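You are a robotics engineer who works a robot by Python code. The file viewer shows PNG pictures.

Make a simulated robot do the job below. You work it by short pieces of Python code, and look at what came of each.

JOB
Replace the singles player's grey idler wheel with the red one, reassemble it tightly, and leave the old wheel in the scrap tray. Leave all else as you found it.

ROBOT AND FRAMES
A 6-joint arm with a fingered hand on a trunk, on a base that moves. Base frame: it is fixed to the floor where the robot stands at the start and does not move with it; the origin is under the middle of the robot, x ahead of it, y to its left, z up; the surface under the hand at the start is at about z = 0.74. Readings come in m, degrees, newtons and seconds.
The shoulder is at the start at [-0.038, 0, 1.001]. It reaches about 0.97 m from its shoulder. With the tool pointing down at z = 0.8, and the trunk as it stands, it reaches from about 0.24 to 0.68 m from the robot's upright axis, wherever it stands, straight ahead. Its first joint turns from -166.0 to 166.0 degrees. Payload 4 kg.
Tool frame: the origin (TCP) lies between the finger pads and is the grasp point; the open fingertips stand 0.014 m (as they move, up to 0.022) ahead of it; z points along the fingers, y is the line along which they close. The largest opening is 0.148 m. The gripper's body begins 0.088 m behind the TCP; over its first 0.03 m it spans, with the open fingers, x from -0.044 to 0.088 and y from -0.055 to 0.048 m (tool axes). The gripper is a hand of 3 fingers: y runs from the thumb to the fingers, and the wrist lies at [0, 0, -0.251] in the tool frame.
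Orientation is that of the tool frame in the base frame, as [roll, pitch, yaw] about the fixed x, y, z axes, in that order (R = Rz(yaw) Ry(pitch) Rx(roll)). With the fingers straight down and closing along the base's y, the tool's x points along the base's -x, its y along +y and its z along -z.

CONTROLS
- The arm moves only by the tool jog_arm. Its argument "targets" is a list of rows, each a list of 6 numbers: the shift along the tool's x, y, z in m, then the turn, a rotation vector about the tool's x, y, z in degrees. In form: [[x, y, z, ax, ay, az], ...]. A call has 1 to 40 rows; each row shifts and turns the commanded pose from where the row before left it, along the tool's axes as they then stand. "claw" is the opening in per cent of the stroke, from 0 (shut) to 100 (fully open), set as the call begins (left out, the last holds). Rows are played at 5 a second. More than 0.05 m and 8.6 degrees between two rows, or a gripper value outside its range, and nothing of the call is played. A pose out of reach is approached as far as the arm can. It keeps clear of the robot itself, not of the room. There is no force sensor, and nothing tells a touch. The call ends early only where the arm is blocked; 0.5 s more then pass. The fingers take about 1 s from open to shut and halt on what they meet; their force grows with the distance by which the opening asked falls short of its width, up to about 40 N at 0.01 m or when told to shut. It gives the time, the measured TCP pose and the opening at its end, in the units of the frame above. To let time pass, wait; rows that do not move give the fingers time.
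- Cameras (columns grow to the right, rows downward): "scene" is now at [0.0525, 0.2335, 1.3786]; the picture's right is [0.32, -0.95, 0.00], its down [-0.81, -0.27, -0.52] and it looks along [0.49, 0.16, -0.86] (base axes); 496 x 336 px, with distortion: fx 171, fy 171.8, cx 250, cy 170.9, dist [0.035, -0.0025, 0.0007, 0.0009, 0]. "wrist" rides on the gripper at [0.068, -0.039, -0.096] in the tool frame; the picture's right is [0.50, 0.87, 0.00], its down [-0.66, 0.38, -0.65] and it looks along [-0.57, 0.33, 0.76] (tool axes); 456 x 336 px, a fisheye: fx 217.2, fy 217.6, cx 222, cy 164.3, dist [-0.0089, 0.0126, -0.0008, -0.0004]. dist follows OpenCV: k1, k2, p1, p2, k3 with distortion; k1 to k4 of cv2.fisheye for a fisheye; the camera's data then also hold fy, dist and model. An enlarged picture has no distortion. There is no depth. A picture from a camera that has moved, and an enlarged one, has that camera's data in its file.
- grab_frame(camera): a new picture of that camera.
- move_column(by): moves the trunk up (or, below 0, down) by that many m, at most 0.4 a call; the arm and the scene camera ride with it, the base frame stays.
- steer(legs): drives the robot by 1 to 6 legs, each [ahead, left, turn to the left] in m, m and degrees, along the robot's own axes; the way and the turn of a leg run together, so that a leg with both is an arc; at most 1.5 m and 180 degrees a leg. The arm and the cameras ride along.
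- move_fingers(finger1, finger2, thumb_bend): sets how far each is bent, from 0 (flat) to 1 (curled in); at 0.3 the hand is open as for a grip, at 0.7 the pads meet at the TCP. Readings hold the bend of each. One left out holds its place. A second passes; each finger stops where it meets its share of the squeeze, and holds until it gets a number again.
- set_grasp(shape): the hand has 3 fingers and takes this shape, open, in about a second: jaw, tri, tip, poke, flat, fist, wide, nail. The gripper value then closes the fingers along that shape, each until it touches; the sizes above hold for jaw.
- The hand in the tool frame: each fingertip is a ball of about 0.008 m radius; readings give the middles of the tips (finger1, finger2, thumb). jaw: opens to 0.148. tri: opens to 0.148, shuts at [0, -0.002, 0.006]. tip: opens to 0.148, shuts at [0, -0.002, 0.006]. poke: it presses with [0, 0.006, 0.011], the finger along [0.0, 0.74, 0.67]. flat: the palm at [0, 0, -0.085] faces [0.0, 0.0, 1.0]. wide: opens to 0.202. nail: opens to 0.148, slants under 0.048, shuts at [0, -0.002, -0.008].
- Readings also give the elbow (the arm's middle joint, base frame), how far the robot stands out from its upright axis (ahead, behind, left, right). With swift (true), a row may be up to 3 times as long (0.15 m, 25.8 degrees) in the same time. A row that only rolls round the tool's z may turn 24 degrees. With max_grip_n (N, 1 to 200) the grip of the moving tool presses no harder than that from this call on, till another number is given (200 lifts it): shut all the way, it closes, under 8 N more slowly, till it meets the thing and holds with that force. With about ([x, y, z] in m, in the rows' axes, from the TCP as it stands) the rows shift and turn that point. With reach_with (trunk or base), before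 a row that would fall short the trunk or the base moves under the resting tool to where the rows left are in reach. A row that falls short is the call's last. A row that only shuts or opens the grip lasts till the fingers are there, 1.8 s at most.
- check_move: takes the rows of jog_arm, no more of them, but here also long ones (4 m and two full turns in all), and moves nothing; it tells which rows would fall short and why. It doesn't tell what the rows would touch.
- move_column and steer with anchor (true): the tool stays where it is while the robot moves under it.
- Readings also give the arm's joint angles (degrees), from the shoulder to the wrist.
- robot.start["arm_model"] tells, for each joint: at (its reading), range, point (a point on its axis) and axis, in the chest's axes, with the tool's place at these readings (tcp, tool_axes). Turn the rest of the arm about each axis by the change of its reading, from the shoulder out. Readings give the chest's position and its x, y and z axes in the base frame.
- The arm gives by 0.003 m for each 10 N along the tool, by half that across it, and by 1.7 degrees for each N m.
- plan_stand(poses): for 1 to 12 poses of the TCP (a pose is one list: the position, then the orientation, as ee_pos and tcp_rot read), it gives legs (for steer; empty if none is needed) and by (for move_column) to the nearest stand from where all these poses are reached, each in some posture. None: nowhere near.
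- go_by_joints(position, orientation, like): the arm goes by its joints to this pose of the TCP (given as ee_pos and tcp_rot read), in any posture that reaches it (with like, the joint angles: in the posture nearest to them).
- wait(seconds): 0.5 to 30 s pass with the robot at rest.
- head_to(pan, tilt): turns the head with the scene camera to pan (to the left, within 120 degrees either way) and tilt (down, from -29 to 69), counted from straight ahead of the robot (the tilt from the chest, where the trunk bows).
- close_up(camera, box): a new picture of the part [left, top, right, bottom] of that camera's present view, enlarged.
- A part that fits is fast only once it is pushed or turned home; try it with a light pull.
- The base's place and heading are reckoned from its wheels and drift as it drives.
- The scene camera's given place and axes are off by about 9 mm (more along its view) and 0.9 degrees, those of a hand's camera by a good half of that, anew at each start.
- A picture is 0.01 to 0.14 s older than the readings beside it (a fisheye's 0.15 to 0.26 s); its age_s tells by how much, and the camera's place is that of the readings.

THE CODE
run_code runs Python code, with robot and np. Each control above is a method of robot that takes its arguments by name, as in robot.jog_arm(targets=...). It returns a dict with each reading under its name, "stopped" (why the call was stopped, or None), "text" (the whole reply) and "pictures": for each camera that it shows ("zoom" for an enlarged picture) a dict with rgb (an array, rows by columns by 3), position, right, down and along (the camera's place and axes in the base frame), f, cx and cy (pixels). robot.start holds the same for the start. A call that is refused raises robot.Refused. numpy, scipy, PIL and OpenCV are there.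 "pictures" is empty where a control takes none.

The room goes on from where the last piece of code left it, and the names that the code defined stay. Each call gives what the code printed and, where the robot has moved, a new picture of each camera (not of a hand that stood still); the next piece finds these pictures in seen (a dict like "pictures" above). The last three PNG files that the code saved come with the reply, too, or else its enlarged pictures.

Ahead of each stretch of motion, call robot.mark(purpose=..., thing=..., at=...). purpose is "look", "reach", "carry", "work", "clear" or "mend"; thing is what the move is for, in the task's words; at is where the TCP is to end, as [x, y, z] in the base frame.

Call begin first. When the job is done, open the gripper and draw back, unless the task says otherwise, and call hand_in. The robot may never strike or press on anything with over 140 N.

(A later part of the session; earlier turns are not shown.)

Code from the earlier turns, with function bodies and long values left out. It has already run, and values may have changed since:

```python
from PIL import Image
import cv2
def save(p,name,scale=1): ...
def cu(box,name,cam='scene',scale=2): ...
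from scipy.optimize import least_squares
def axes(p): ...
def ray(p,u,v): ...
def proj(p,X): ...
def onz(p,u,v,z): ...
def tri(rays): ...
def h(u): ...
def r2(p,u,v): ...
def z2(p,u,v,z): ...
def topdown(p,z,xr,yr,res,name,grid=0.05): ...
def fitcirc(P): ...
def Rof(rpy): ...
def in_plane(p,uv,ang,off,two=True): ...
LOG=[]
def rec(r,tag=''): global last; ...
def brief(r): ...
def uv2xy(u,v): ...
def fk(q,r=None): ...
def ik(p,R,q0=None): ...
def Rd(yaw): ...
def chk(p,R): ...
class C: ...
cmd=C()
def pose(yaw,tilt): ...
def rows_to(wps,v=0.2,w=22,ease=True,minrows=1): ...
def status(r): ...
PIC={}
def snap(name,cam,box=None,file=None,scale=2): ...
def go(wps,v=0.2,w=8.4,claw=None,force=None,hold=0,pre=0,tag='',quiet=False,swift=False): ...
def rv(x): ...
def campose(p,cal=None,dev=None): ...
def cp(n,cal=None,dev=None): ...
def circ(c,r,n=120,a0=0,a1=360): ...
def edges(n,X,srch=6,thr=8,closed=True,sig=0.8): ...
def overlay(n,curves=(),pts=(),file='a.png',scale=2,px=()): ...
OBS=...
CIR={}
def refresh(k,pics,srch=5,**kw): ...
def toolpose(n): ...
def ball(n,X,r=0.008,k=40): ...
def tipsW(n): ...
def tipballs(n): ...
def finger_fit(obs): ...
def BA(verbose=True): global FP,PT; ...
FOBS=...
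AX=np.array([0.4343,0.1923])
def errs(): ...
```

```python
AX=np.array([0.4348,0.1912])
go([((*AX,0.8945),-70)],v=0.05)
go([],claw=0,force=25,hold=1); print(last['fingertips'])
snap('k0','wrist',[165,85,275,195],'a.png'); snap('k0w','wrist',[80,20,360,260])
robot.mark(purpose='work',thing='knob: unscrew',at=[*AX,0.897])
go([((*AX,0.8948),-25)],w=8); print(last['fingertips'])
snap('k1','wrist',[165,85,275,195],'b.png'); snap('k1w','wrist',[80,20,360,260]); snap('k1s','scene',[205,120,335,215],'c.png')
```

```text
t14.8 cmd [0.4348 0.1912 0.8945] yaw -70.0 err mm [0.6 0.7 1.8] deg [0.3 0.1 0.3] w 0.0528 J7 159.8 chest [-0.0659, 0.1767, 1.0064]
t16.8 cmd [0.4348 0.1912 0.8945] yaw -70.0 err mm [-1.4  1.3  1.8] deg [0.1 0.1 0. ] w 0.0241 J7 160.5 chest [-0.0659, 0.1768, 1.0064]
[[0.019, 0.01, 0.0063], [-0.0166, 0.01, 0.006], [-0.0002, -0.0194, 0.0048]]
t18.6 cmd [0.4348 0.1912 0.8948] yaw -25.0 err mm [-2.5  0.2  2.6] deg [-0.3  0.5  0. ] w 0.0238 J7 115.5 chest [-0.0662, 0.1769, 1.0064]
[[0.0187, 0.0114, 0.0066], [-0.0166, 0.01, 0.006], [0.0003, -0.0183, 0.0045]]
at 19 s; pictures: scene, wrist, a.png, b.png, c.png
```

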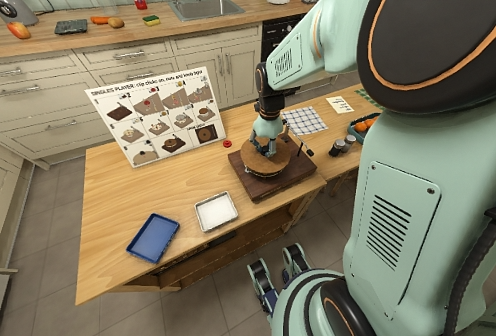

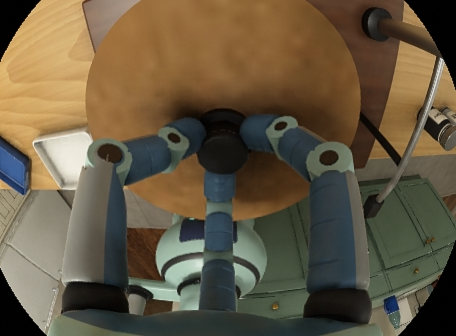

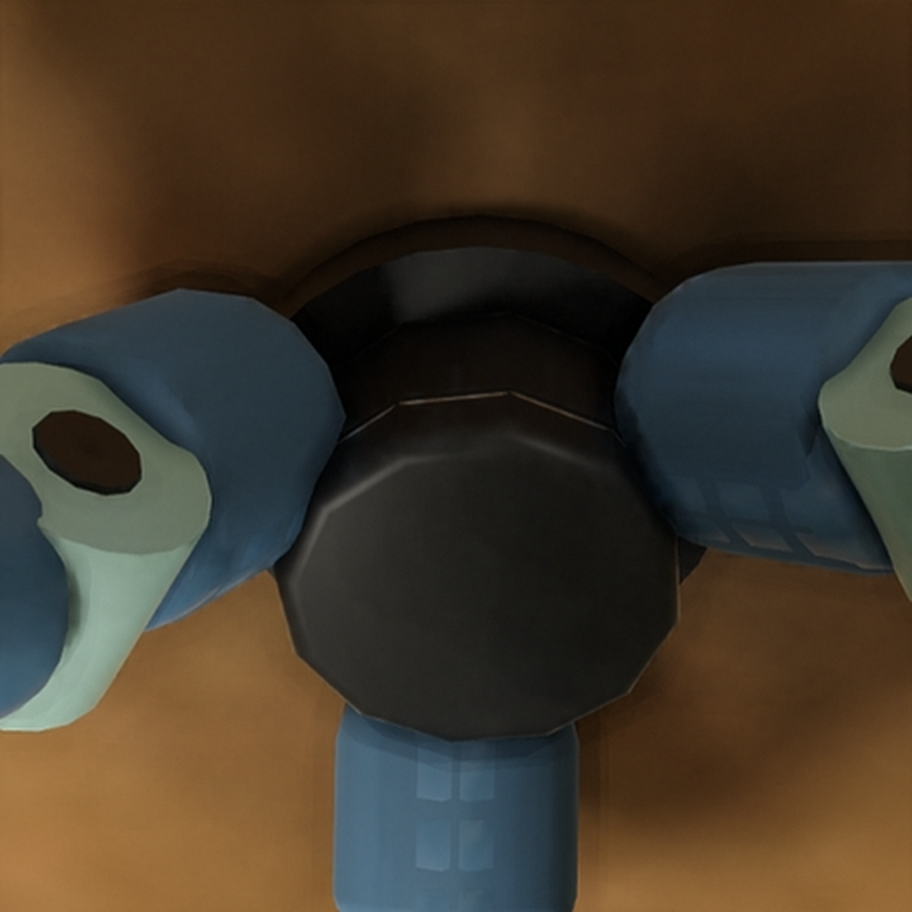

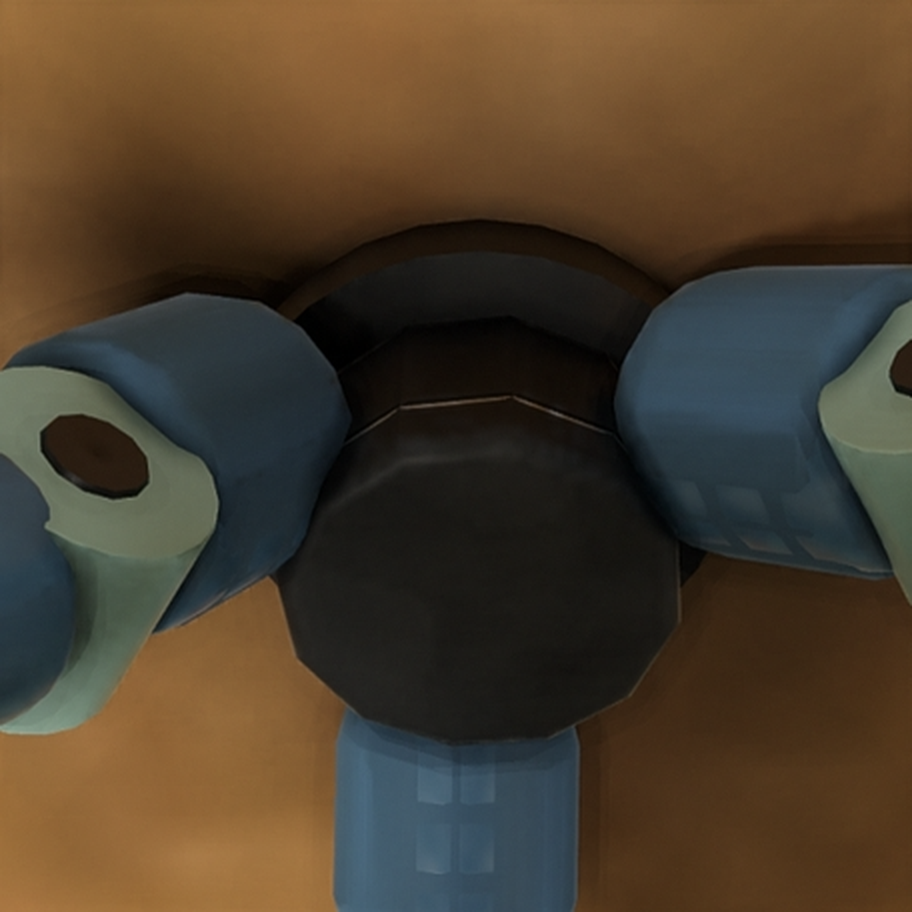

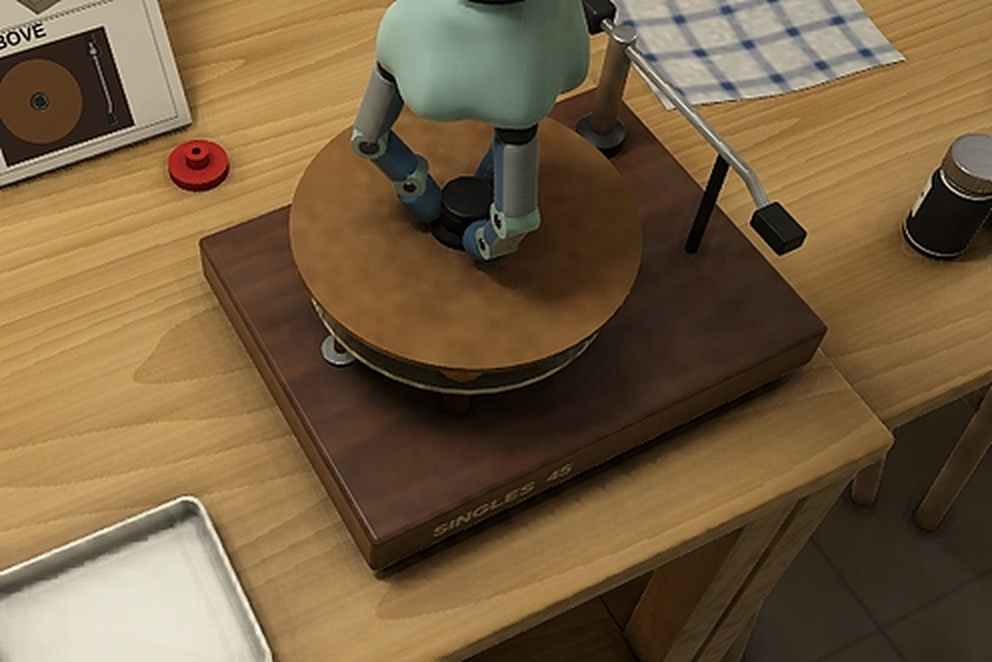

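```python
def fit1(n,c,r,free='xyz',srch=(8,3,2),thr=8,**kw):
    """fit a horizontal circle seen in one picture; returns centre, r, rms px, n"""
    x=np.r_[c,r].astype(float); idx=['xyzr'.index(k) for k in free]; q=cp(n); o=q['position']
    for s in srch:
        E=edges(n,circ(x[:3],x[3],**kw),s,thr); D=np.array([ray(q,*a)[1] for a in E])
        def f(y):
            z=x.copy();z[idx]=y;t=(z[2]-o[2])/D[:,2];P=o+D*t[:,None];return (np.linalg.norm(P[:,:2]-z[:2],axis=1)-z[3])/t*q['f']
        so=least_squares(f,x[idx],x_scale=1e-3,loss='cauchy',f_scale=0.5); x[idx]=so.x
    return x[:3],x[3],round(float(np.median(np.abs(so.fun))),2),len(E)
MATC=CIR['mat']['c'].copy(); MATR=CIR['mat']['r']
def handpos(n):
    c,r,e,k=fit1(n,MATC,MATR); return toolpose(n)[0]+MATC-c,e,k
for n in ('w7','k0w','k1w'): print(n,handpos(n))
go([((*AX,0.8970),250)],w=16,swift=True); print(last['fingertips'])
snap('k2','wrist',[165,85,275,195],'b.png'); snap('k2w','wrist',[80,20,360,260],'a.png'); snap('k2s','scene',[240,125,295,162],'c.png')
print(handpos('k2w'))
```

```text
w7 (array([0.4339, 0.1931, 0.912 ]), 0.07, 78)
k0w (array([0.434 , 0.1931, 0.8931]), 0.18, 77)
k1w (array([0.4338, 0.1922, 0.8927]), 0.11, 83)
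t22.6 cmd [0.4348 0.1912 0.897 ] yaw 250.0 err mm [0.4 1.2 0.3] deg [0.2 0.2 0.6] w 0.0237 J7 -160.7 chest [-0.0657, 0.177, 1.0064]
[[0.0192, 0.0102, 0.006], [-0.0166, 0.01, 0.006], [0.0003, -0.0183, 0.0045]]
(array([0.4351, 0.1929, 0.8938]), 0.14, 82)
at 23 s; pictures: scene, wrist, b.png, a.png, c.png
```

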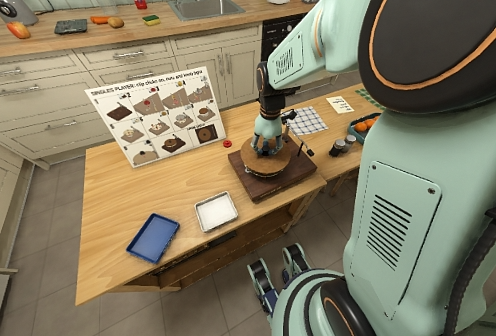

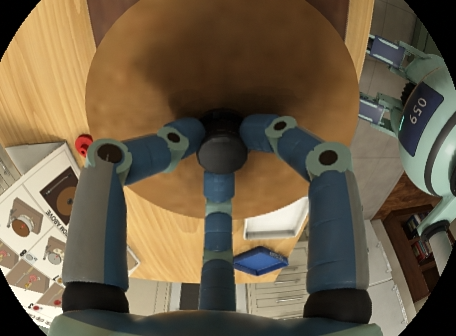

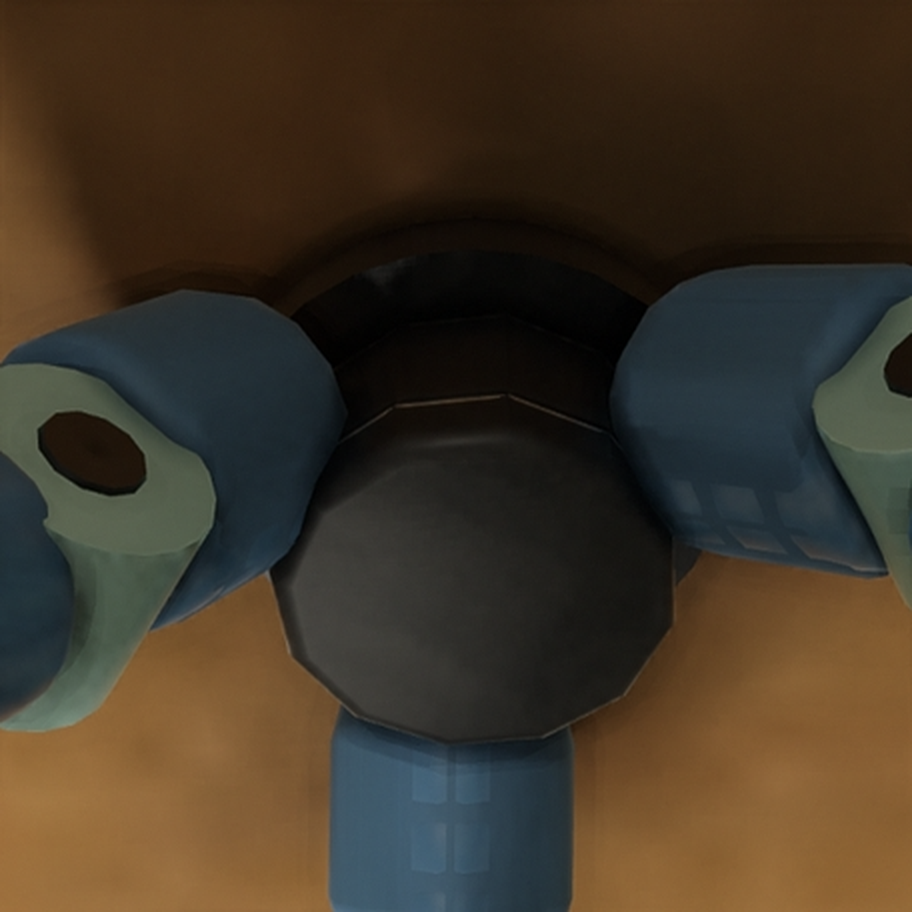

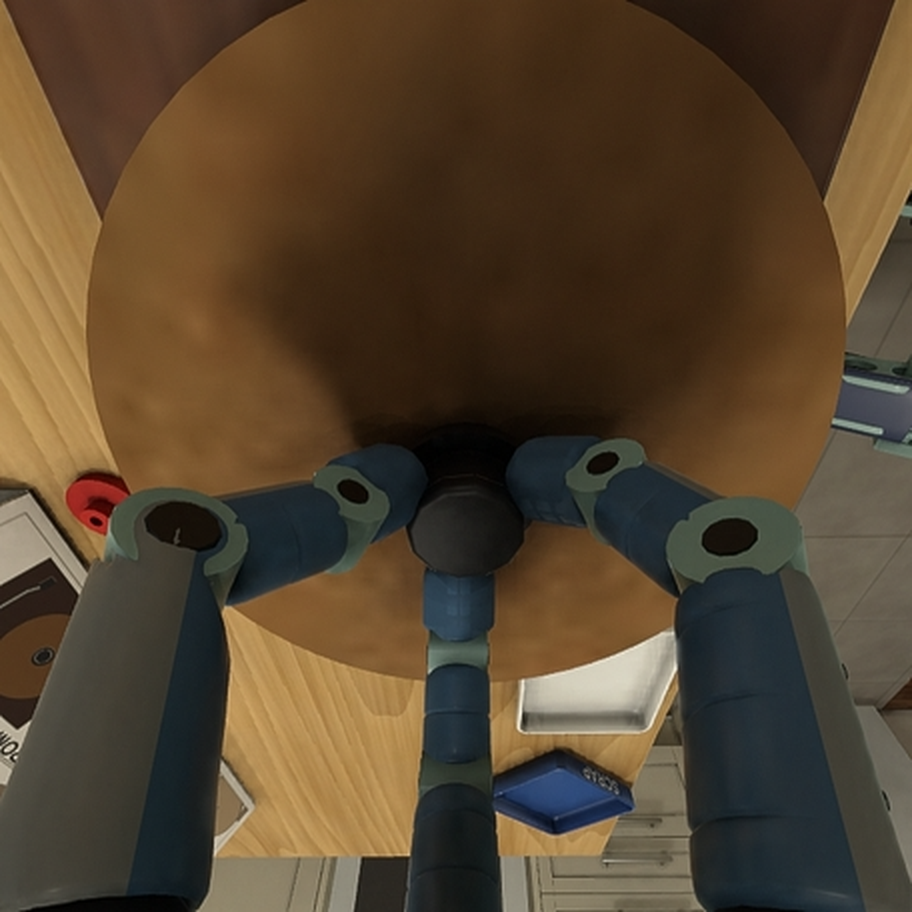

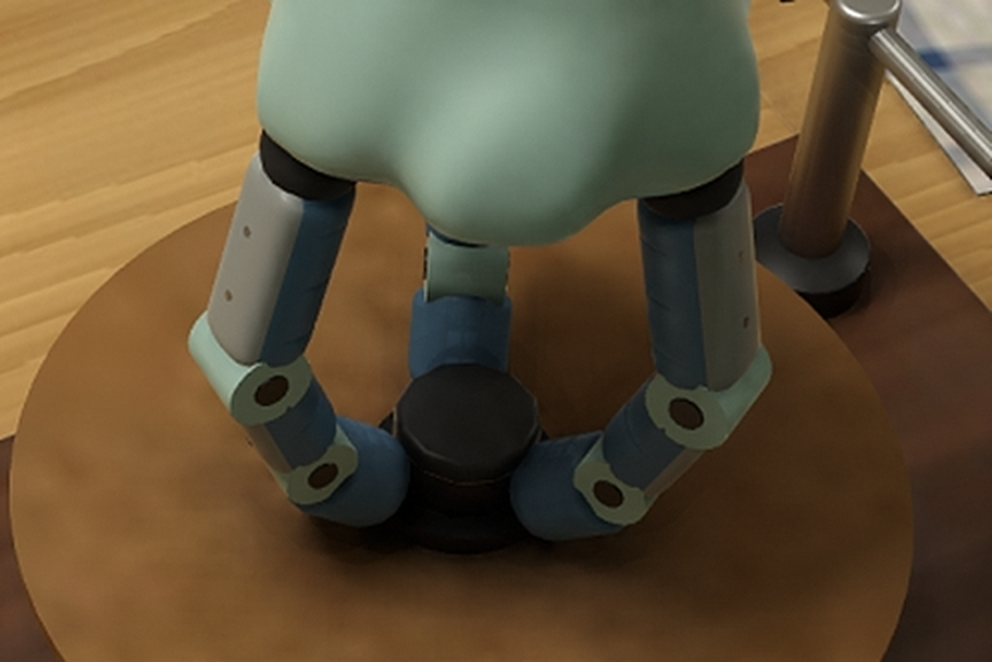

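```python
def stroke(ax,z,y0,y1,dz,opn,force=25,wturn=18):
    go([((*ax,z),cmd.yaw)],claw=opn,hold=1,quiet=True) if False else None
    rows0,end=rows_to([((*ax,z),y0)],0.2,23.5)
    go([((*ax,z),y0)],claw=opn,pre=2,w=23.5,swift=True,quiet=True)
    go([],claw=0,force=force,hold=1,quiet=True)
    go([((*ax,z+dz),y1)],w=wturn,swift=True)
stroke(AX,0.8955,-76,256,0.0035,30)
snap('k3','wrist',[165,85,275,195],'b.png'); snap('k3w','wrist',[80,20,360,260]); snap('k3s','scene',[240,125,295,162],'c.png')
print(handpos('k3w'),last['fingertips'])
```

```text
t32.4 cmd [0.4348 0.1912 0.899 ] yaw 256.0 err mm [ 1.3 -0.1 -2.6] deg [0.2 0.5 0.4] w 0.0236 J7 -166.4 chest [-0.0656, 0.1765, 1.0064]
(array([0.4354, 0.192 , 0.8944]), 0.09, 87) [[0.0174, 0.0127, 0.0059], [-0.0186, 0.0069, 0.0067], [0.0002, -0.0186, 0.0052]]
at 32 s; pictures: scene, wrist, b.png, c.png
```

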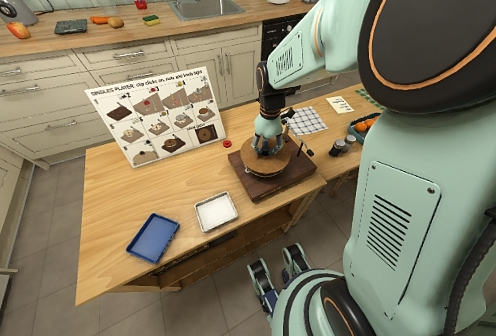

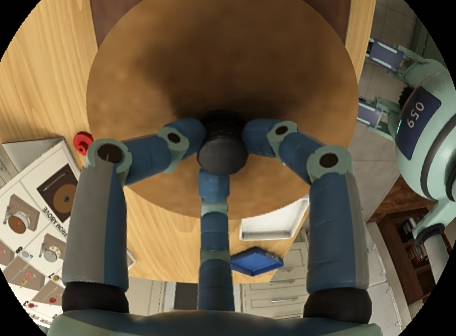

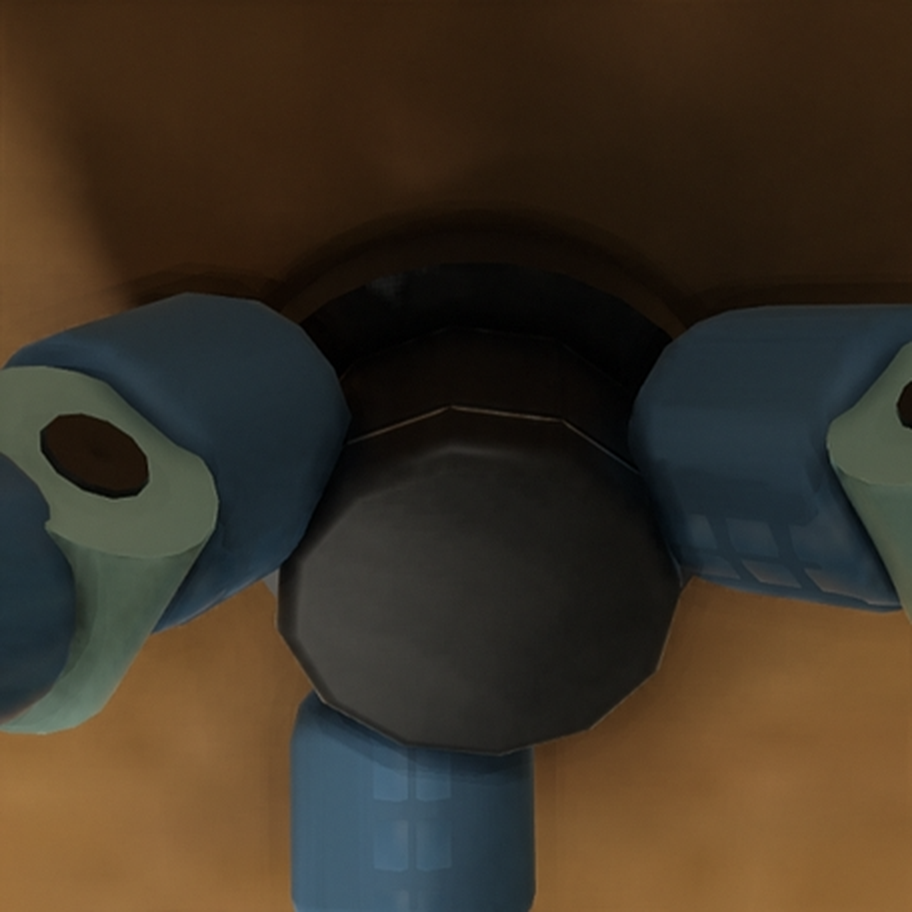

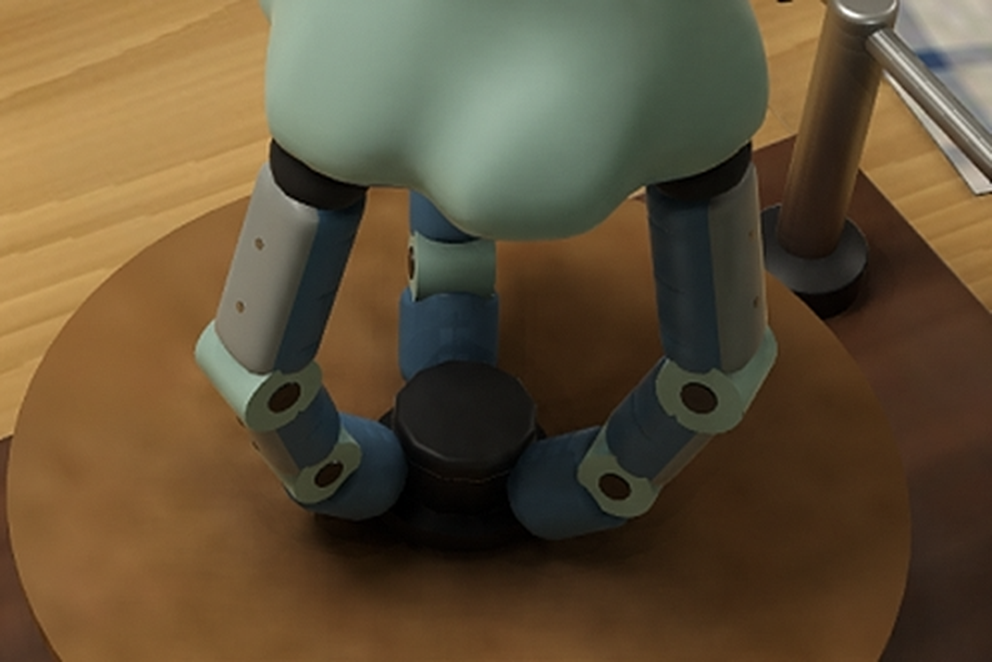

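```python
def shift(a,b,box2):
    x0,y0,x1,y1=[int(v/2) for v in box2]
    A=cv2.cvtColor(PIC[a]['rgb'],cv2.COLOR_RGB2GRAY).astype(np.float32);B=cv2.cvtColor(PIC[b]['rgb'],cv2.COLOR_RGB2GRAY).astype(np.float32)
    M=np.array([[1,0,x0],[0,1,y0]],np.float32)
    cc,M=cv2.findTransformECC(A[y0:y1,x0:x1].copy(),B,M,cv2.MOTION_TRANSLATION,(3,100,1e-5),None,3)
    return np.round([M[0,2]-x0,M[1,2]-y0],2),round(cc,3)
for b in ('k2s','k3s'):
    print(b,'pillar',shift('s7k',b,(820,0,990,120)),'wood',shift('s7k',b,(0,0,200,200)),'mat L',shift('s7k',b,(0,380,80,660)),'mat R',shift('s7k',b,(860,340,990,660)))
snap('k3a','scene',[205,120,335,215],'a.png')
for bx in [(130,110,260,210),(740,180,860,380),(190,200,300,330),(330,480,480,600),(150,480,280,600)]: print(shift('s4','k1s',bx),shift('s4','k3a',bx))
for n in ('s7k','k2s','k3s'):
    print(n,fit1(n,[*AX,0.897],0.0145,'z',srch=(4,2),thr=3,a0=-60,a1=30,n=30) if False else '')
A=np.hstack([PIC[n]['rgb'][160:290,170:300] for n in ('s7k','k2s','k3s')]); Image.fromarray(np.clip(A*2.0,0,255).astype(np.uint8)).resize((390*3,130*3),Image.BICUBIC).save('b.png')
```

```text
k2s pillar (array([ 0.77, -0.08], dtype=float32), 0.995) wood (array([ 0.45, -0.19], dtype=float32), 0.958) mat L (array([ 0.89, -0.17], dtype=float32), 0.998) mat R (array([0.4, 1.5], dtype=float32), 0.95)
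k3s pillar (array([-0.43,  0.04], dtype=float32), 0.995) wood (array([-0.41,  0.09], dtype=float32), 0.996) mat L (array([-0.61,  0.07], dtype=float32), 0.961) mat R (array([-0.9 ,  1.53], dtype=float32), 0.96)
(array([ 0.05, -0.07], dtype=float32), 0.999) (array([-0.17,  0.06], dtype=float32), 0.999)
(array([-0.29, -0.21], dtype=float32), 0.992) (array([-0.22,  0.01], dtype=float32), 0.993)
(array([ 0.04, -0.09], dtype=float32), 0.999) (array([-0.18,  0.09], dtype=float32), 0.999)
(array([-0.02, -0.3 ], dtype=float32), 0.999) (array([-0.2 ,  0.17], dtype=float32), 0.999)
(array([ 0.02, -0.23], dtype=float32), 0.999) (array([-0.19,  0.18], dtype=float32), 0.998)
s7k 
k2s 
k3s
at 32 s; pictures: a.png, b.png
```

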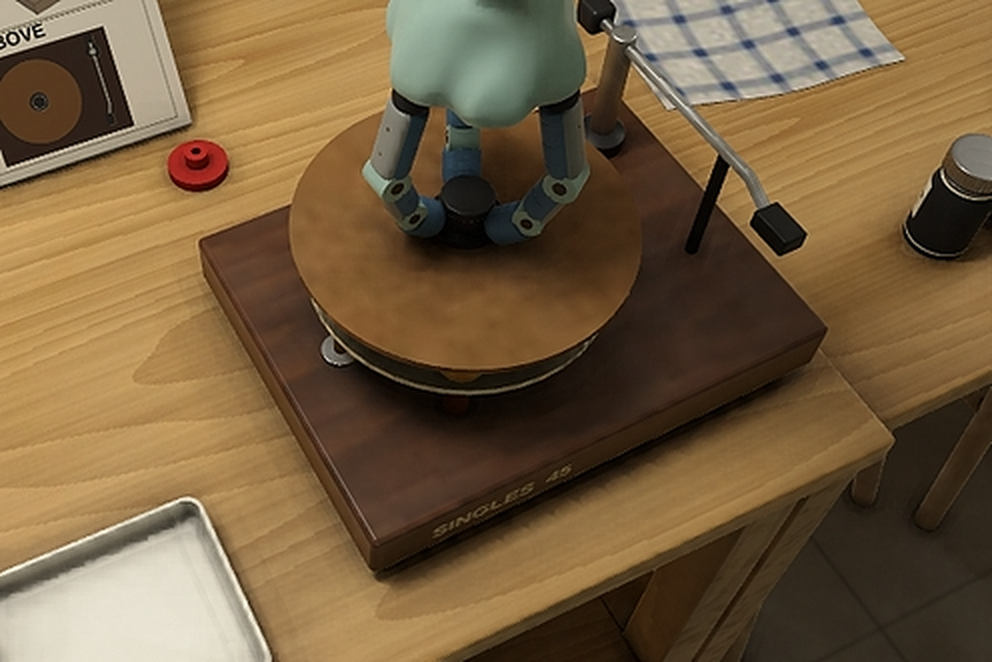

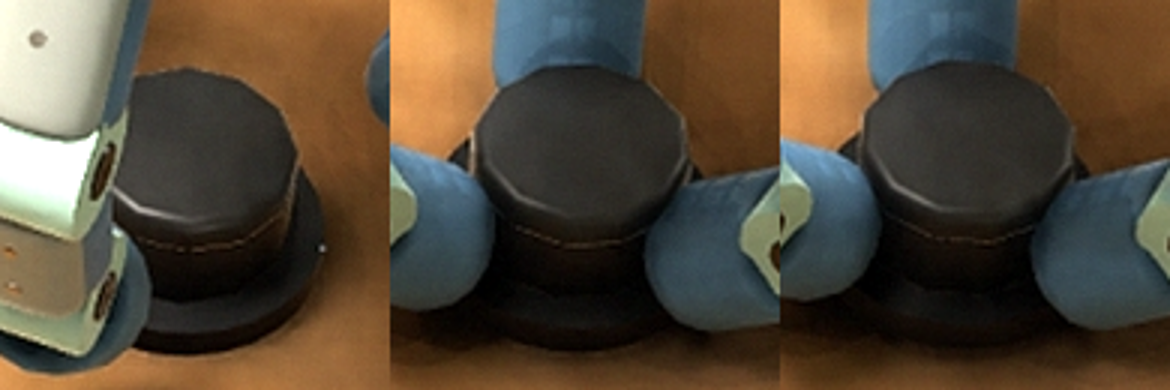

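```python
z=0.8965
for i in range(3):
    stroke(AX,z,-76,256,0.0035,30,force=20)
    snap('kw','wrist',[80,20,360,260]); hp=handpos('kw'); print(i,hp,'lag mm',(cmd.p[2]-hp[0][2])*1e3,last['fingertips'])
    snap('ks%d'%i,'scene',[240,125,295,162],'c.png')
    if cmd.p[2]-hp[0][2]<0.0027: print('free?'); break
    z+=0.0009
A=np.hstack([PIC[n]['rgb'][160:290,170:300] for n in ['s7k','k3s']+['ks%d'%j for j in range(i+1)]]); Image.fromarray(np.clip(A*2.0,0,255).astype(np.uint8)).resize((A.shape[1]*2,130*2),Image.BICUBIC).save('b.png')
```

```text
t42.6 cmd [0.4348 0.1912 0.9   ] yaw 256.0 err mm [ 1.9 -1.  -0.3] deg [-0.2  0.3  0.2] w 0.0211 J7 -165.6 chest [-0.0653, 0.1763, 1.0065]
0 (array([0.436 , 0.191 , 0.8957]), 0.08, 89) lag mm 4.303263799370849 [[0.0191, 0.0112, 0.0073], [-0.0179, 0.0103, 0.0061], [-0.0006, -0.0168, 0.0059]]
t53.1 cmd [0.4348 0.1912 0.9009] yaw 256.0 err mm [-0.2  0.3  1.5] deg [ 0.   0.2 -0.1] w 0.0257 J7 -165.6 chest [-0.0659, 0.1767, 1.0064]
1 (array([0.4352, 0.1926, 0.898 ]), 0.08, 87) lag mm 2.8615258429796064 [[0.0181, 0.0103, 0.0055], [-0.0173, 0.0109, 0.0058], [0.0001, -0.0182, 0.0041]]
t63.5 cmd [0.4348 0.1912 0.9018] yaw 256.0 err mm [ 0.5 -0.4 -0.7] deg [0.1 0.3 0.2] w 0.0233 J7 -166.2 chest [-0.0659, 0.1765, 1.0064]
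2 (array([0.4349, 0.1906, 0.8989]), 0.16, 88) lag mm 2.8541322430125637 [[0.0185, 0.0095, 0.0071], [-0.0181, 0.0098, 0.0059], [0.0001, -0.0177, 0.0044]]
at 63 s; pictures: scene, wrist, c.png, b.png
```

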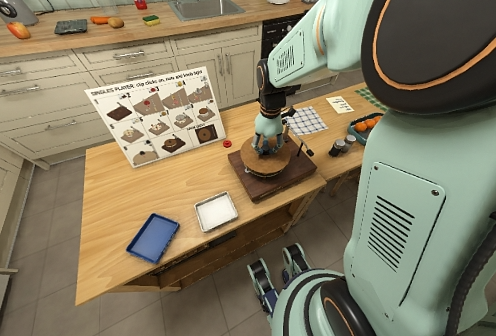

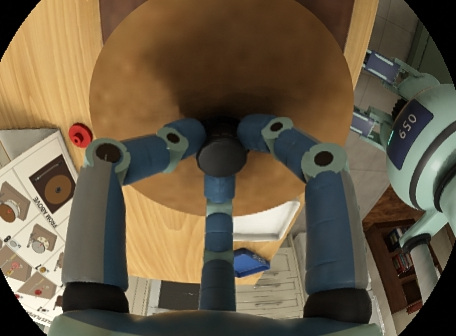

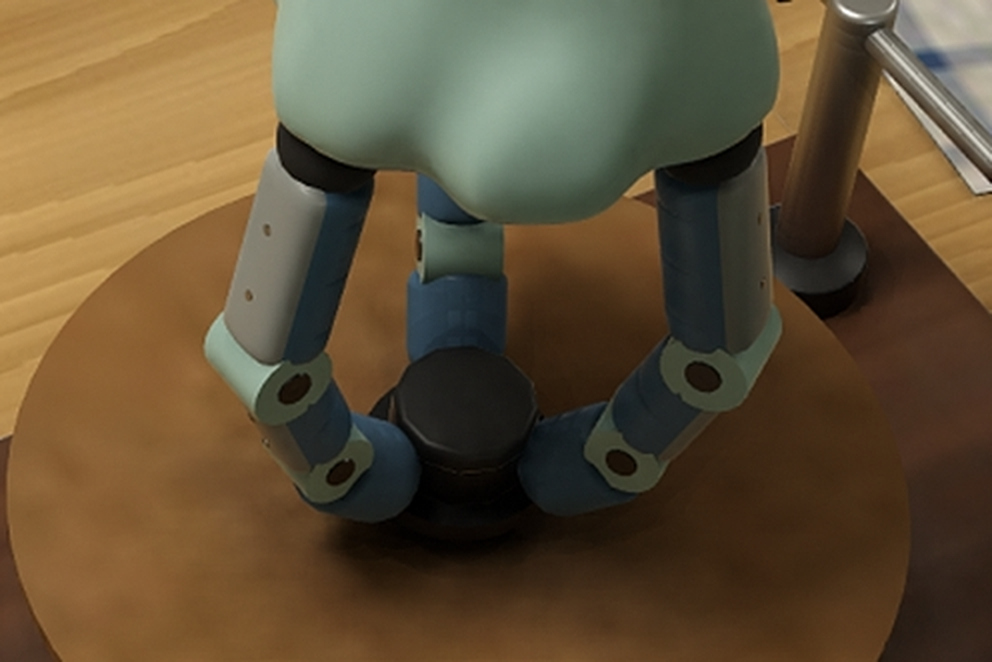

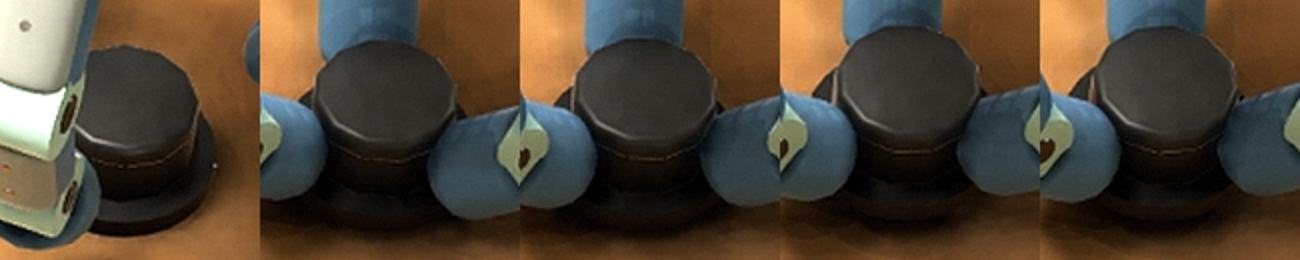

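```python
snap('k5','wrist',[165,85,275,195],'a.png')
robot.mark(purpose='carry',thing='knob to the spares tray',at=[0.31,0.42,0.78])
go([((*AX,0.912),256),((0.425,0.215,0.94),236)],v=[0.04,0.1])
snap('k6','wrist',[165,85,275,195],'b.png'); snap('k6w','wrist',[80,20,360,260]); snap('k6f','wrist'); snap('k6s','scene',[230,120,295,165],'c.png')
print(last['fingertips'])
```

```text
t64.9 cmd [0.425 0.215 0.94 ] yaw 236.0 err mm [1.2 0.4 2.2] deg [-0.1 -0.  -0.2] w 0.0232 J7 -141.4 chest [-0.0659, 0.1768, 1.0064]
[[0.0173, 0.0104, 0.0071], [-0.0178, 0.0099, 0.0075], [0.0001, -0.0177, 0.0044]]
at 65 s; pictures: scene, wrist, a.png, b.png, c.png
```

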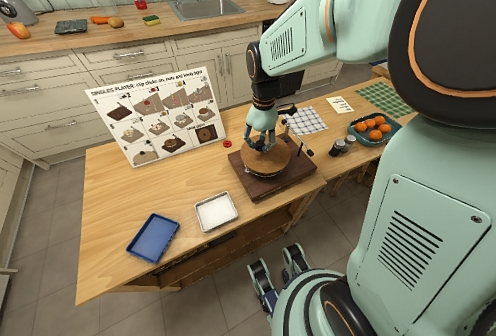

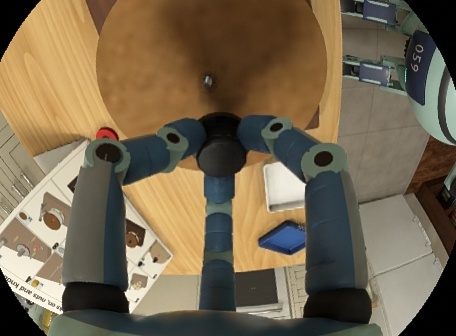

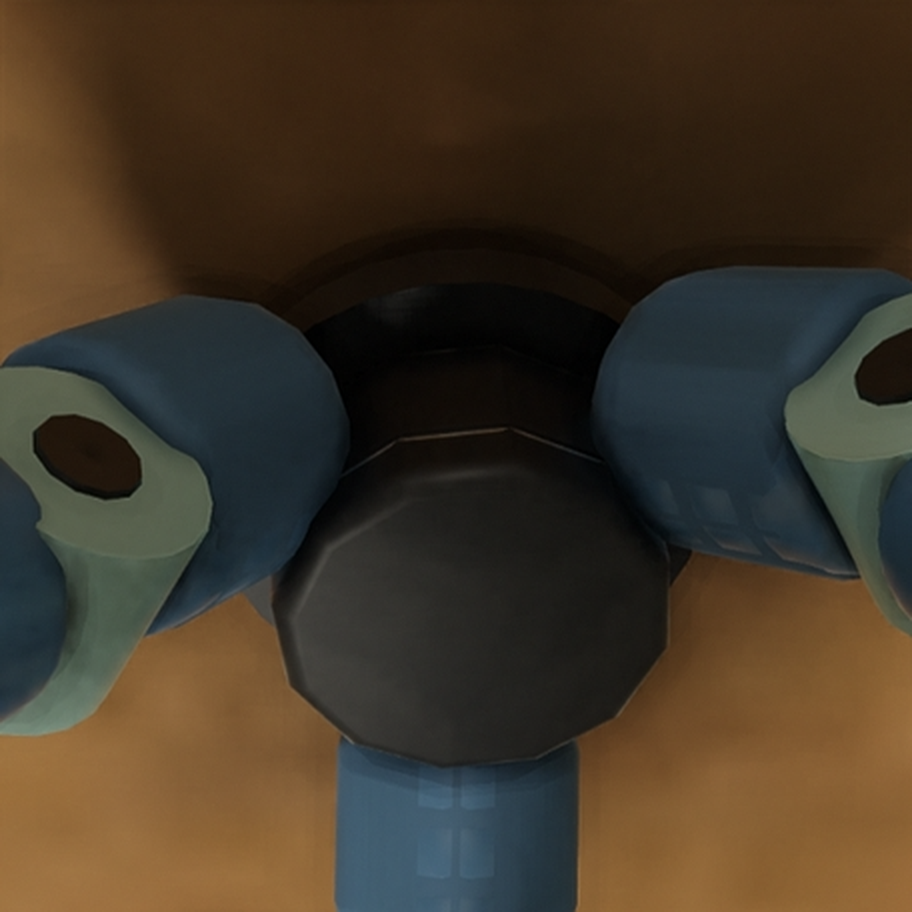

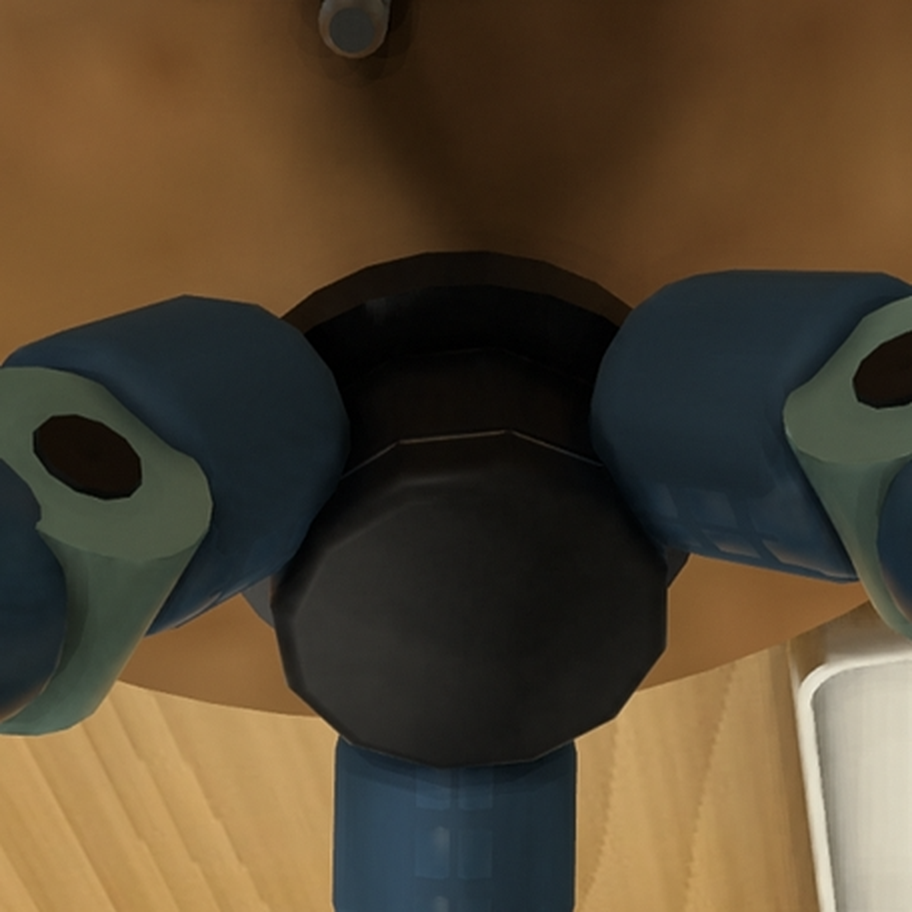

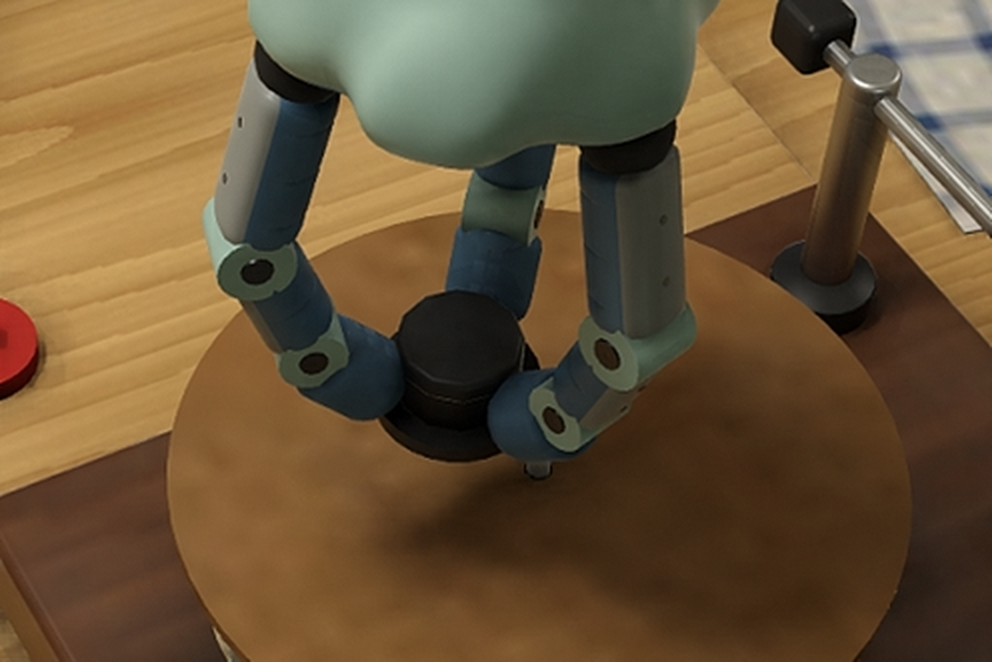

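```python
snap('sp1','wrist',[185,55,235,105]); snap('k6l','wrist',[20,100,200,330]); snap('k6r','wrist',[230,130,340,280])
robot.mark(purpose='carry',thing='knob to the table',at=[0.585,0.405,0.78])
go([((0.50,0.33,0.925),215),((0.575,0.40,0.84),190)],v=0.2)
snap('k7f','wrist'); snap('k7w','wrist',[60,0,400,300],'a.png'); snap('k7s','scene',[120,100,300,240],'b.png'); snap('sp2','scene',[240,130,295,185],'c.png')
```

```text
t66.9 cmd [0.575 0.4   0.84 ] yaw 190.0 err mm [0.2 0.6 0.6] deg [-0.2  0.2 -0.1] w 0.0232 J7 -78.3 chest [-0.066, 0.1766, 1.0064]
at 67 s; pictures: scene, wrist, a.png, b.png, c.png
```

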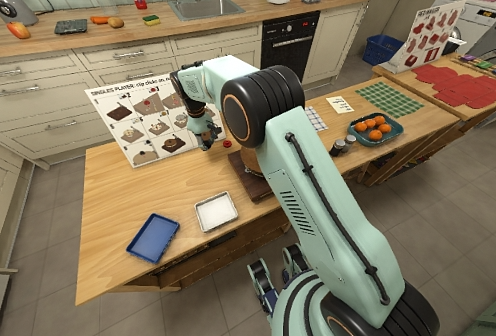

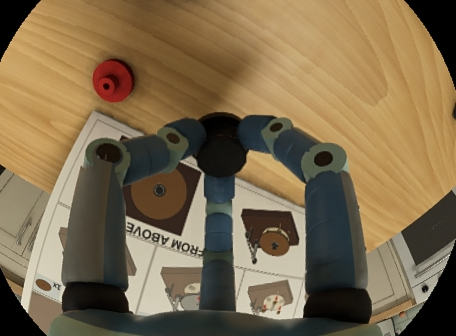

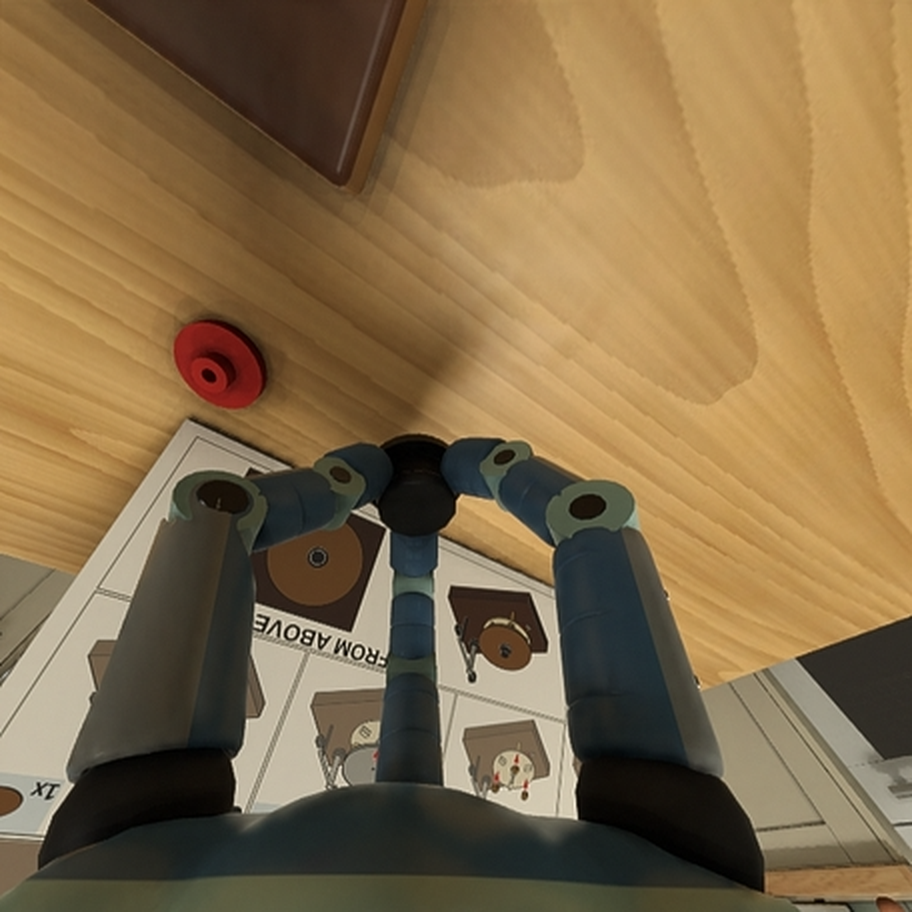

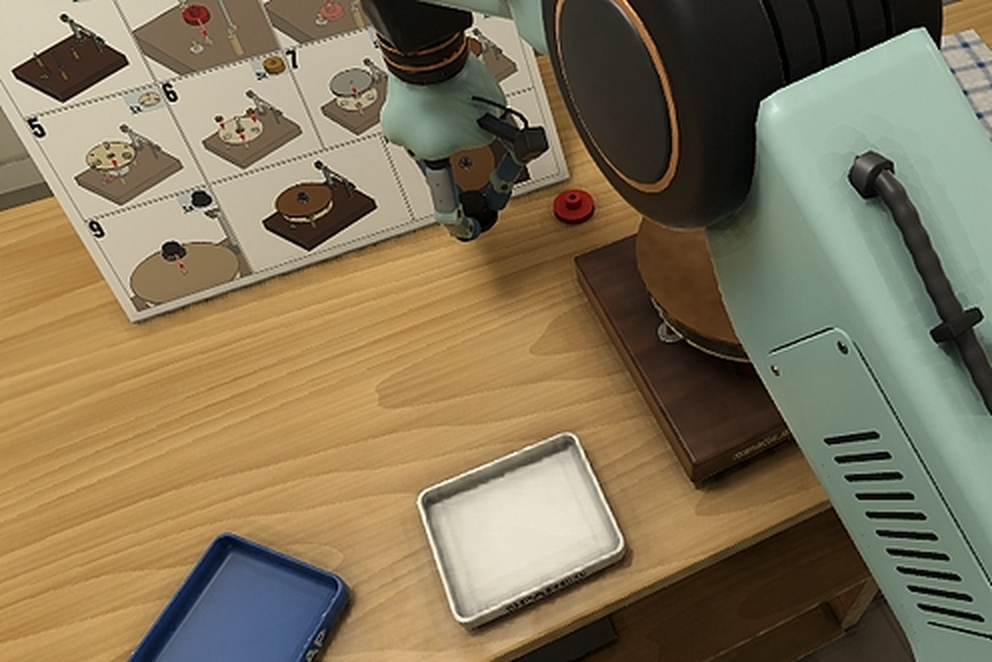

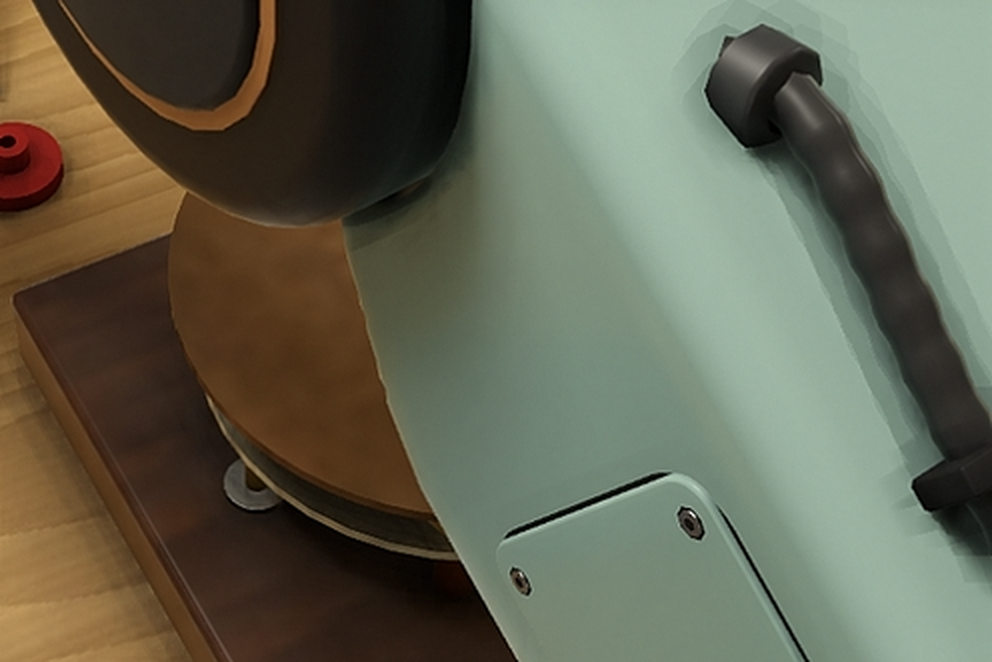

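```python
snap('rw1','wrist',[85,52,141,108],'a.png'); snap('rs1','scene',[212,132,242,154],'b.png')
OBS['red']+= [('k7w',209,376),('k7s',573,197)]
OBS['sheet']+=[('k7w',188,419),('k7s',569,177)]
OBS['sk']=[('k7w',317,557),('s4',39,101),('w4',490,890),('k7s',466,163)]
del OBS['cFR']
c,r,e,k=fit1('k6w',MATC,MATR); print(c,e,k)
for s in (6,2):
    refresh('mat',['w4','w5','w6','w6m','s4','w7','k6w'],s); BA(verbose=(s==2))
```

```text
[0.4341 0.1896 0.8777] 0.07 65
pillar w4 [ 1.1 -1.6]; pillar w5 [2.1 1.3]; pillar s4 [ 1.5 -0.1]; knobtop w4 [-0.4 -0.2]; knobtop w5 [-0.1  0.1]; knobtop w6 [0.2 0. ]; knobtop s4 [0.1 0.5]; knobtop w7k [-0.1  0.1]; red w4 [ 0.2 -0.2]; red s4 [-0.3  0.4]; red k7w [-0.5  0.2]; red k7s [-0.2  0.2]; sheet w4 [ 0.4 -0.4]; sheet s4 [ 0.3 -0.6]; sheet k7w [0.  0.4]; sheet k7s [0.2 0.7]; sk k7w [0.4 0.7]; sk s4 [0.5 0.4]; sk w4 [-0.5  0.2]; sk k7s [0.1 0.2]; dip6 w6t [ 0.1 -0.4]; dip6 s6b [-0.5 -0.6]; dip6 w6b [ 0.1 -0.6]; dip6t w6t [-0.3 -0.5]; dip6t s6b [ 0.5 -0.1]; pip6 w6b [ 0.  -0.3]; pip6 s6b [-0.  -0.3]; pip6t s6b [1.3 0.2]; pip6t w6t [-0.7 -0.5]; dip4 s5a [-0.5  0. ]; dip4 w4 [-0.2  0.5]; dip5 s5 [2.3 1.2]; dip5 w5 [2.1 0. ]; dip5t s5 [ 0.3 -0.2]; dip5t w5 [ 0.1 -0.4]; dip7 w7 [-0.5 -0.2]; dip7 s7k [ 0.3 -0.3]; pip7 w7 [-0.3 -0.1]; pip7 s7k [ 0.3 -0.2]; dip7t w7 [ 0.3 -0.1]; dip7t s7k [-0.2 -0.2]; pip7t w7 [ 0.1 -0.3]; pip7t s7k [ 0.3 -0.3]; 
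 mat w4 118 0.1
 mat w5 69 0.1
 mat w6 85 0.08
 mat w6m 103 0.07
 mat s4 120 0.1
 mat w7 79 0.08
 mat k6w 43 0.19
cal w [ 0.412   0.9581 -0.0026] [-0.1131  0.2721 -1.079 ] s [ 9.1729 -0.989  -7.5554] [-0.0044  0.5022  0.202 ]
dev [[-0.17  0.07 -0.68  0.    0.01 -0.  ]
 [ 0.11  0.05  0.12 -0.   -0.01  0.01]
 [ 0.27 -0.12 -0.3  -0.02 -0.   -0.04]
 [-0.92  0.    0.02 -0.03  0.09  0.04]
 [ 1.11 -0.51  0.3  -0.07 -0.08 -0.  ]
 [-0.24  0.5   0.38  0.02  0.03  0.  ]]
{'pillar': array([0.5273, 0.0596, 0.8987]), 'knobtop': array([0.4344, 0.1905, 0.8971]), 'red': array([0.6214, 0.3093, 0.778 ]), 'sheet': array([0.6617, 0.3056, 0.7646]), 'sk': array([0.6679, 0.4025, 0.8059])} {'dip6': array([ 0.0677,  0.0088, -0.0162]), 'dip6t': array([ 0.0628,  0.009 , -0.0195]), 'pip6': array([ 0.0674,  0.0094, -0.0511]), 'pip6t': array([ 0.0679,  0.0085, -0.0502]), 'dip4': array([ 0.0778,  0.0096, -0.0205]), 'dip5': array([ 0.0727,  0.0091, -0.0194]), 'dip5t': array([ 0.068 ,  0.0095, -0.0191]), 'dip7': array([ 0.0487,  0.0093, -0.0137]), 'pip7': array([ 0.0582,  0.0095, -0.0463]), 'dip7t': array([ 0.0437,  0.0092, -0.0185]), 'pip7t': array([ 0.0613,  0.0096, -0.0475])}
{'mat': (array([0.4347, 0.1908, 0.8772]), np.float64(0.09514))}
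at 67 s; pictures: a.png, b.png
```

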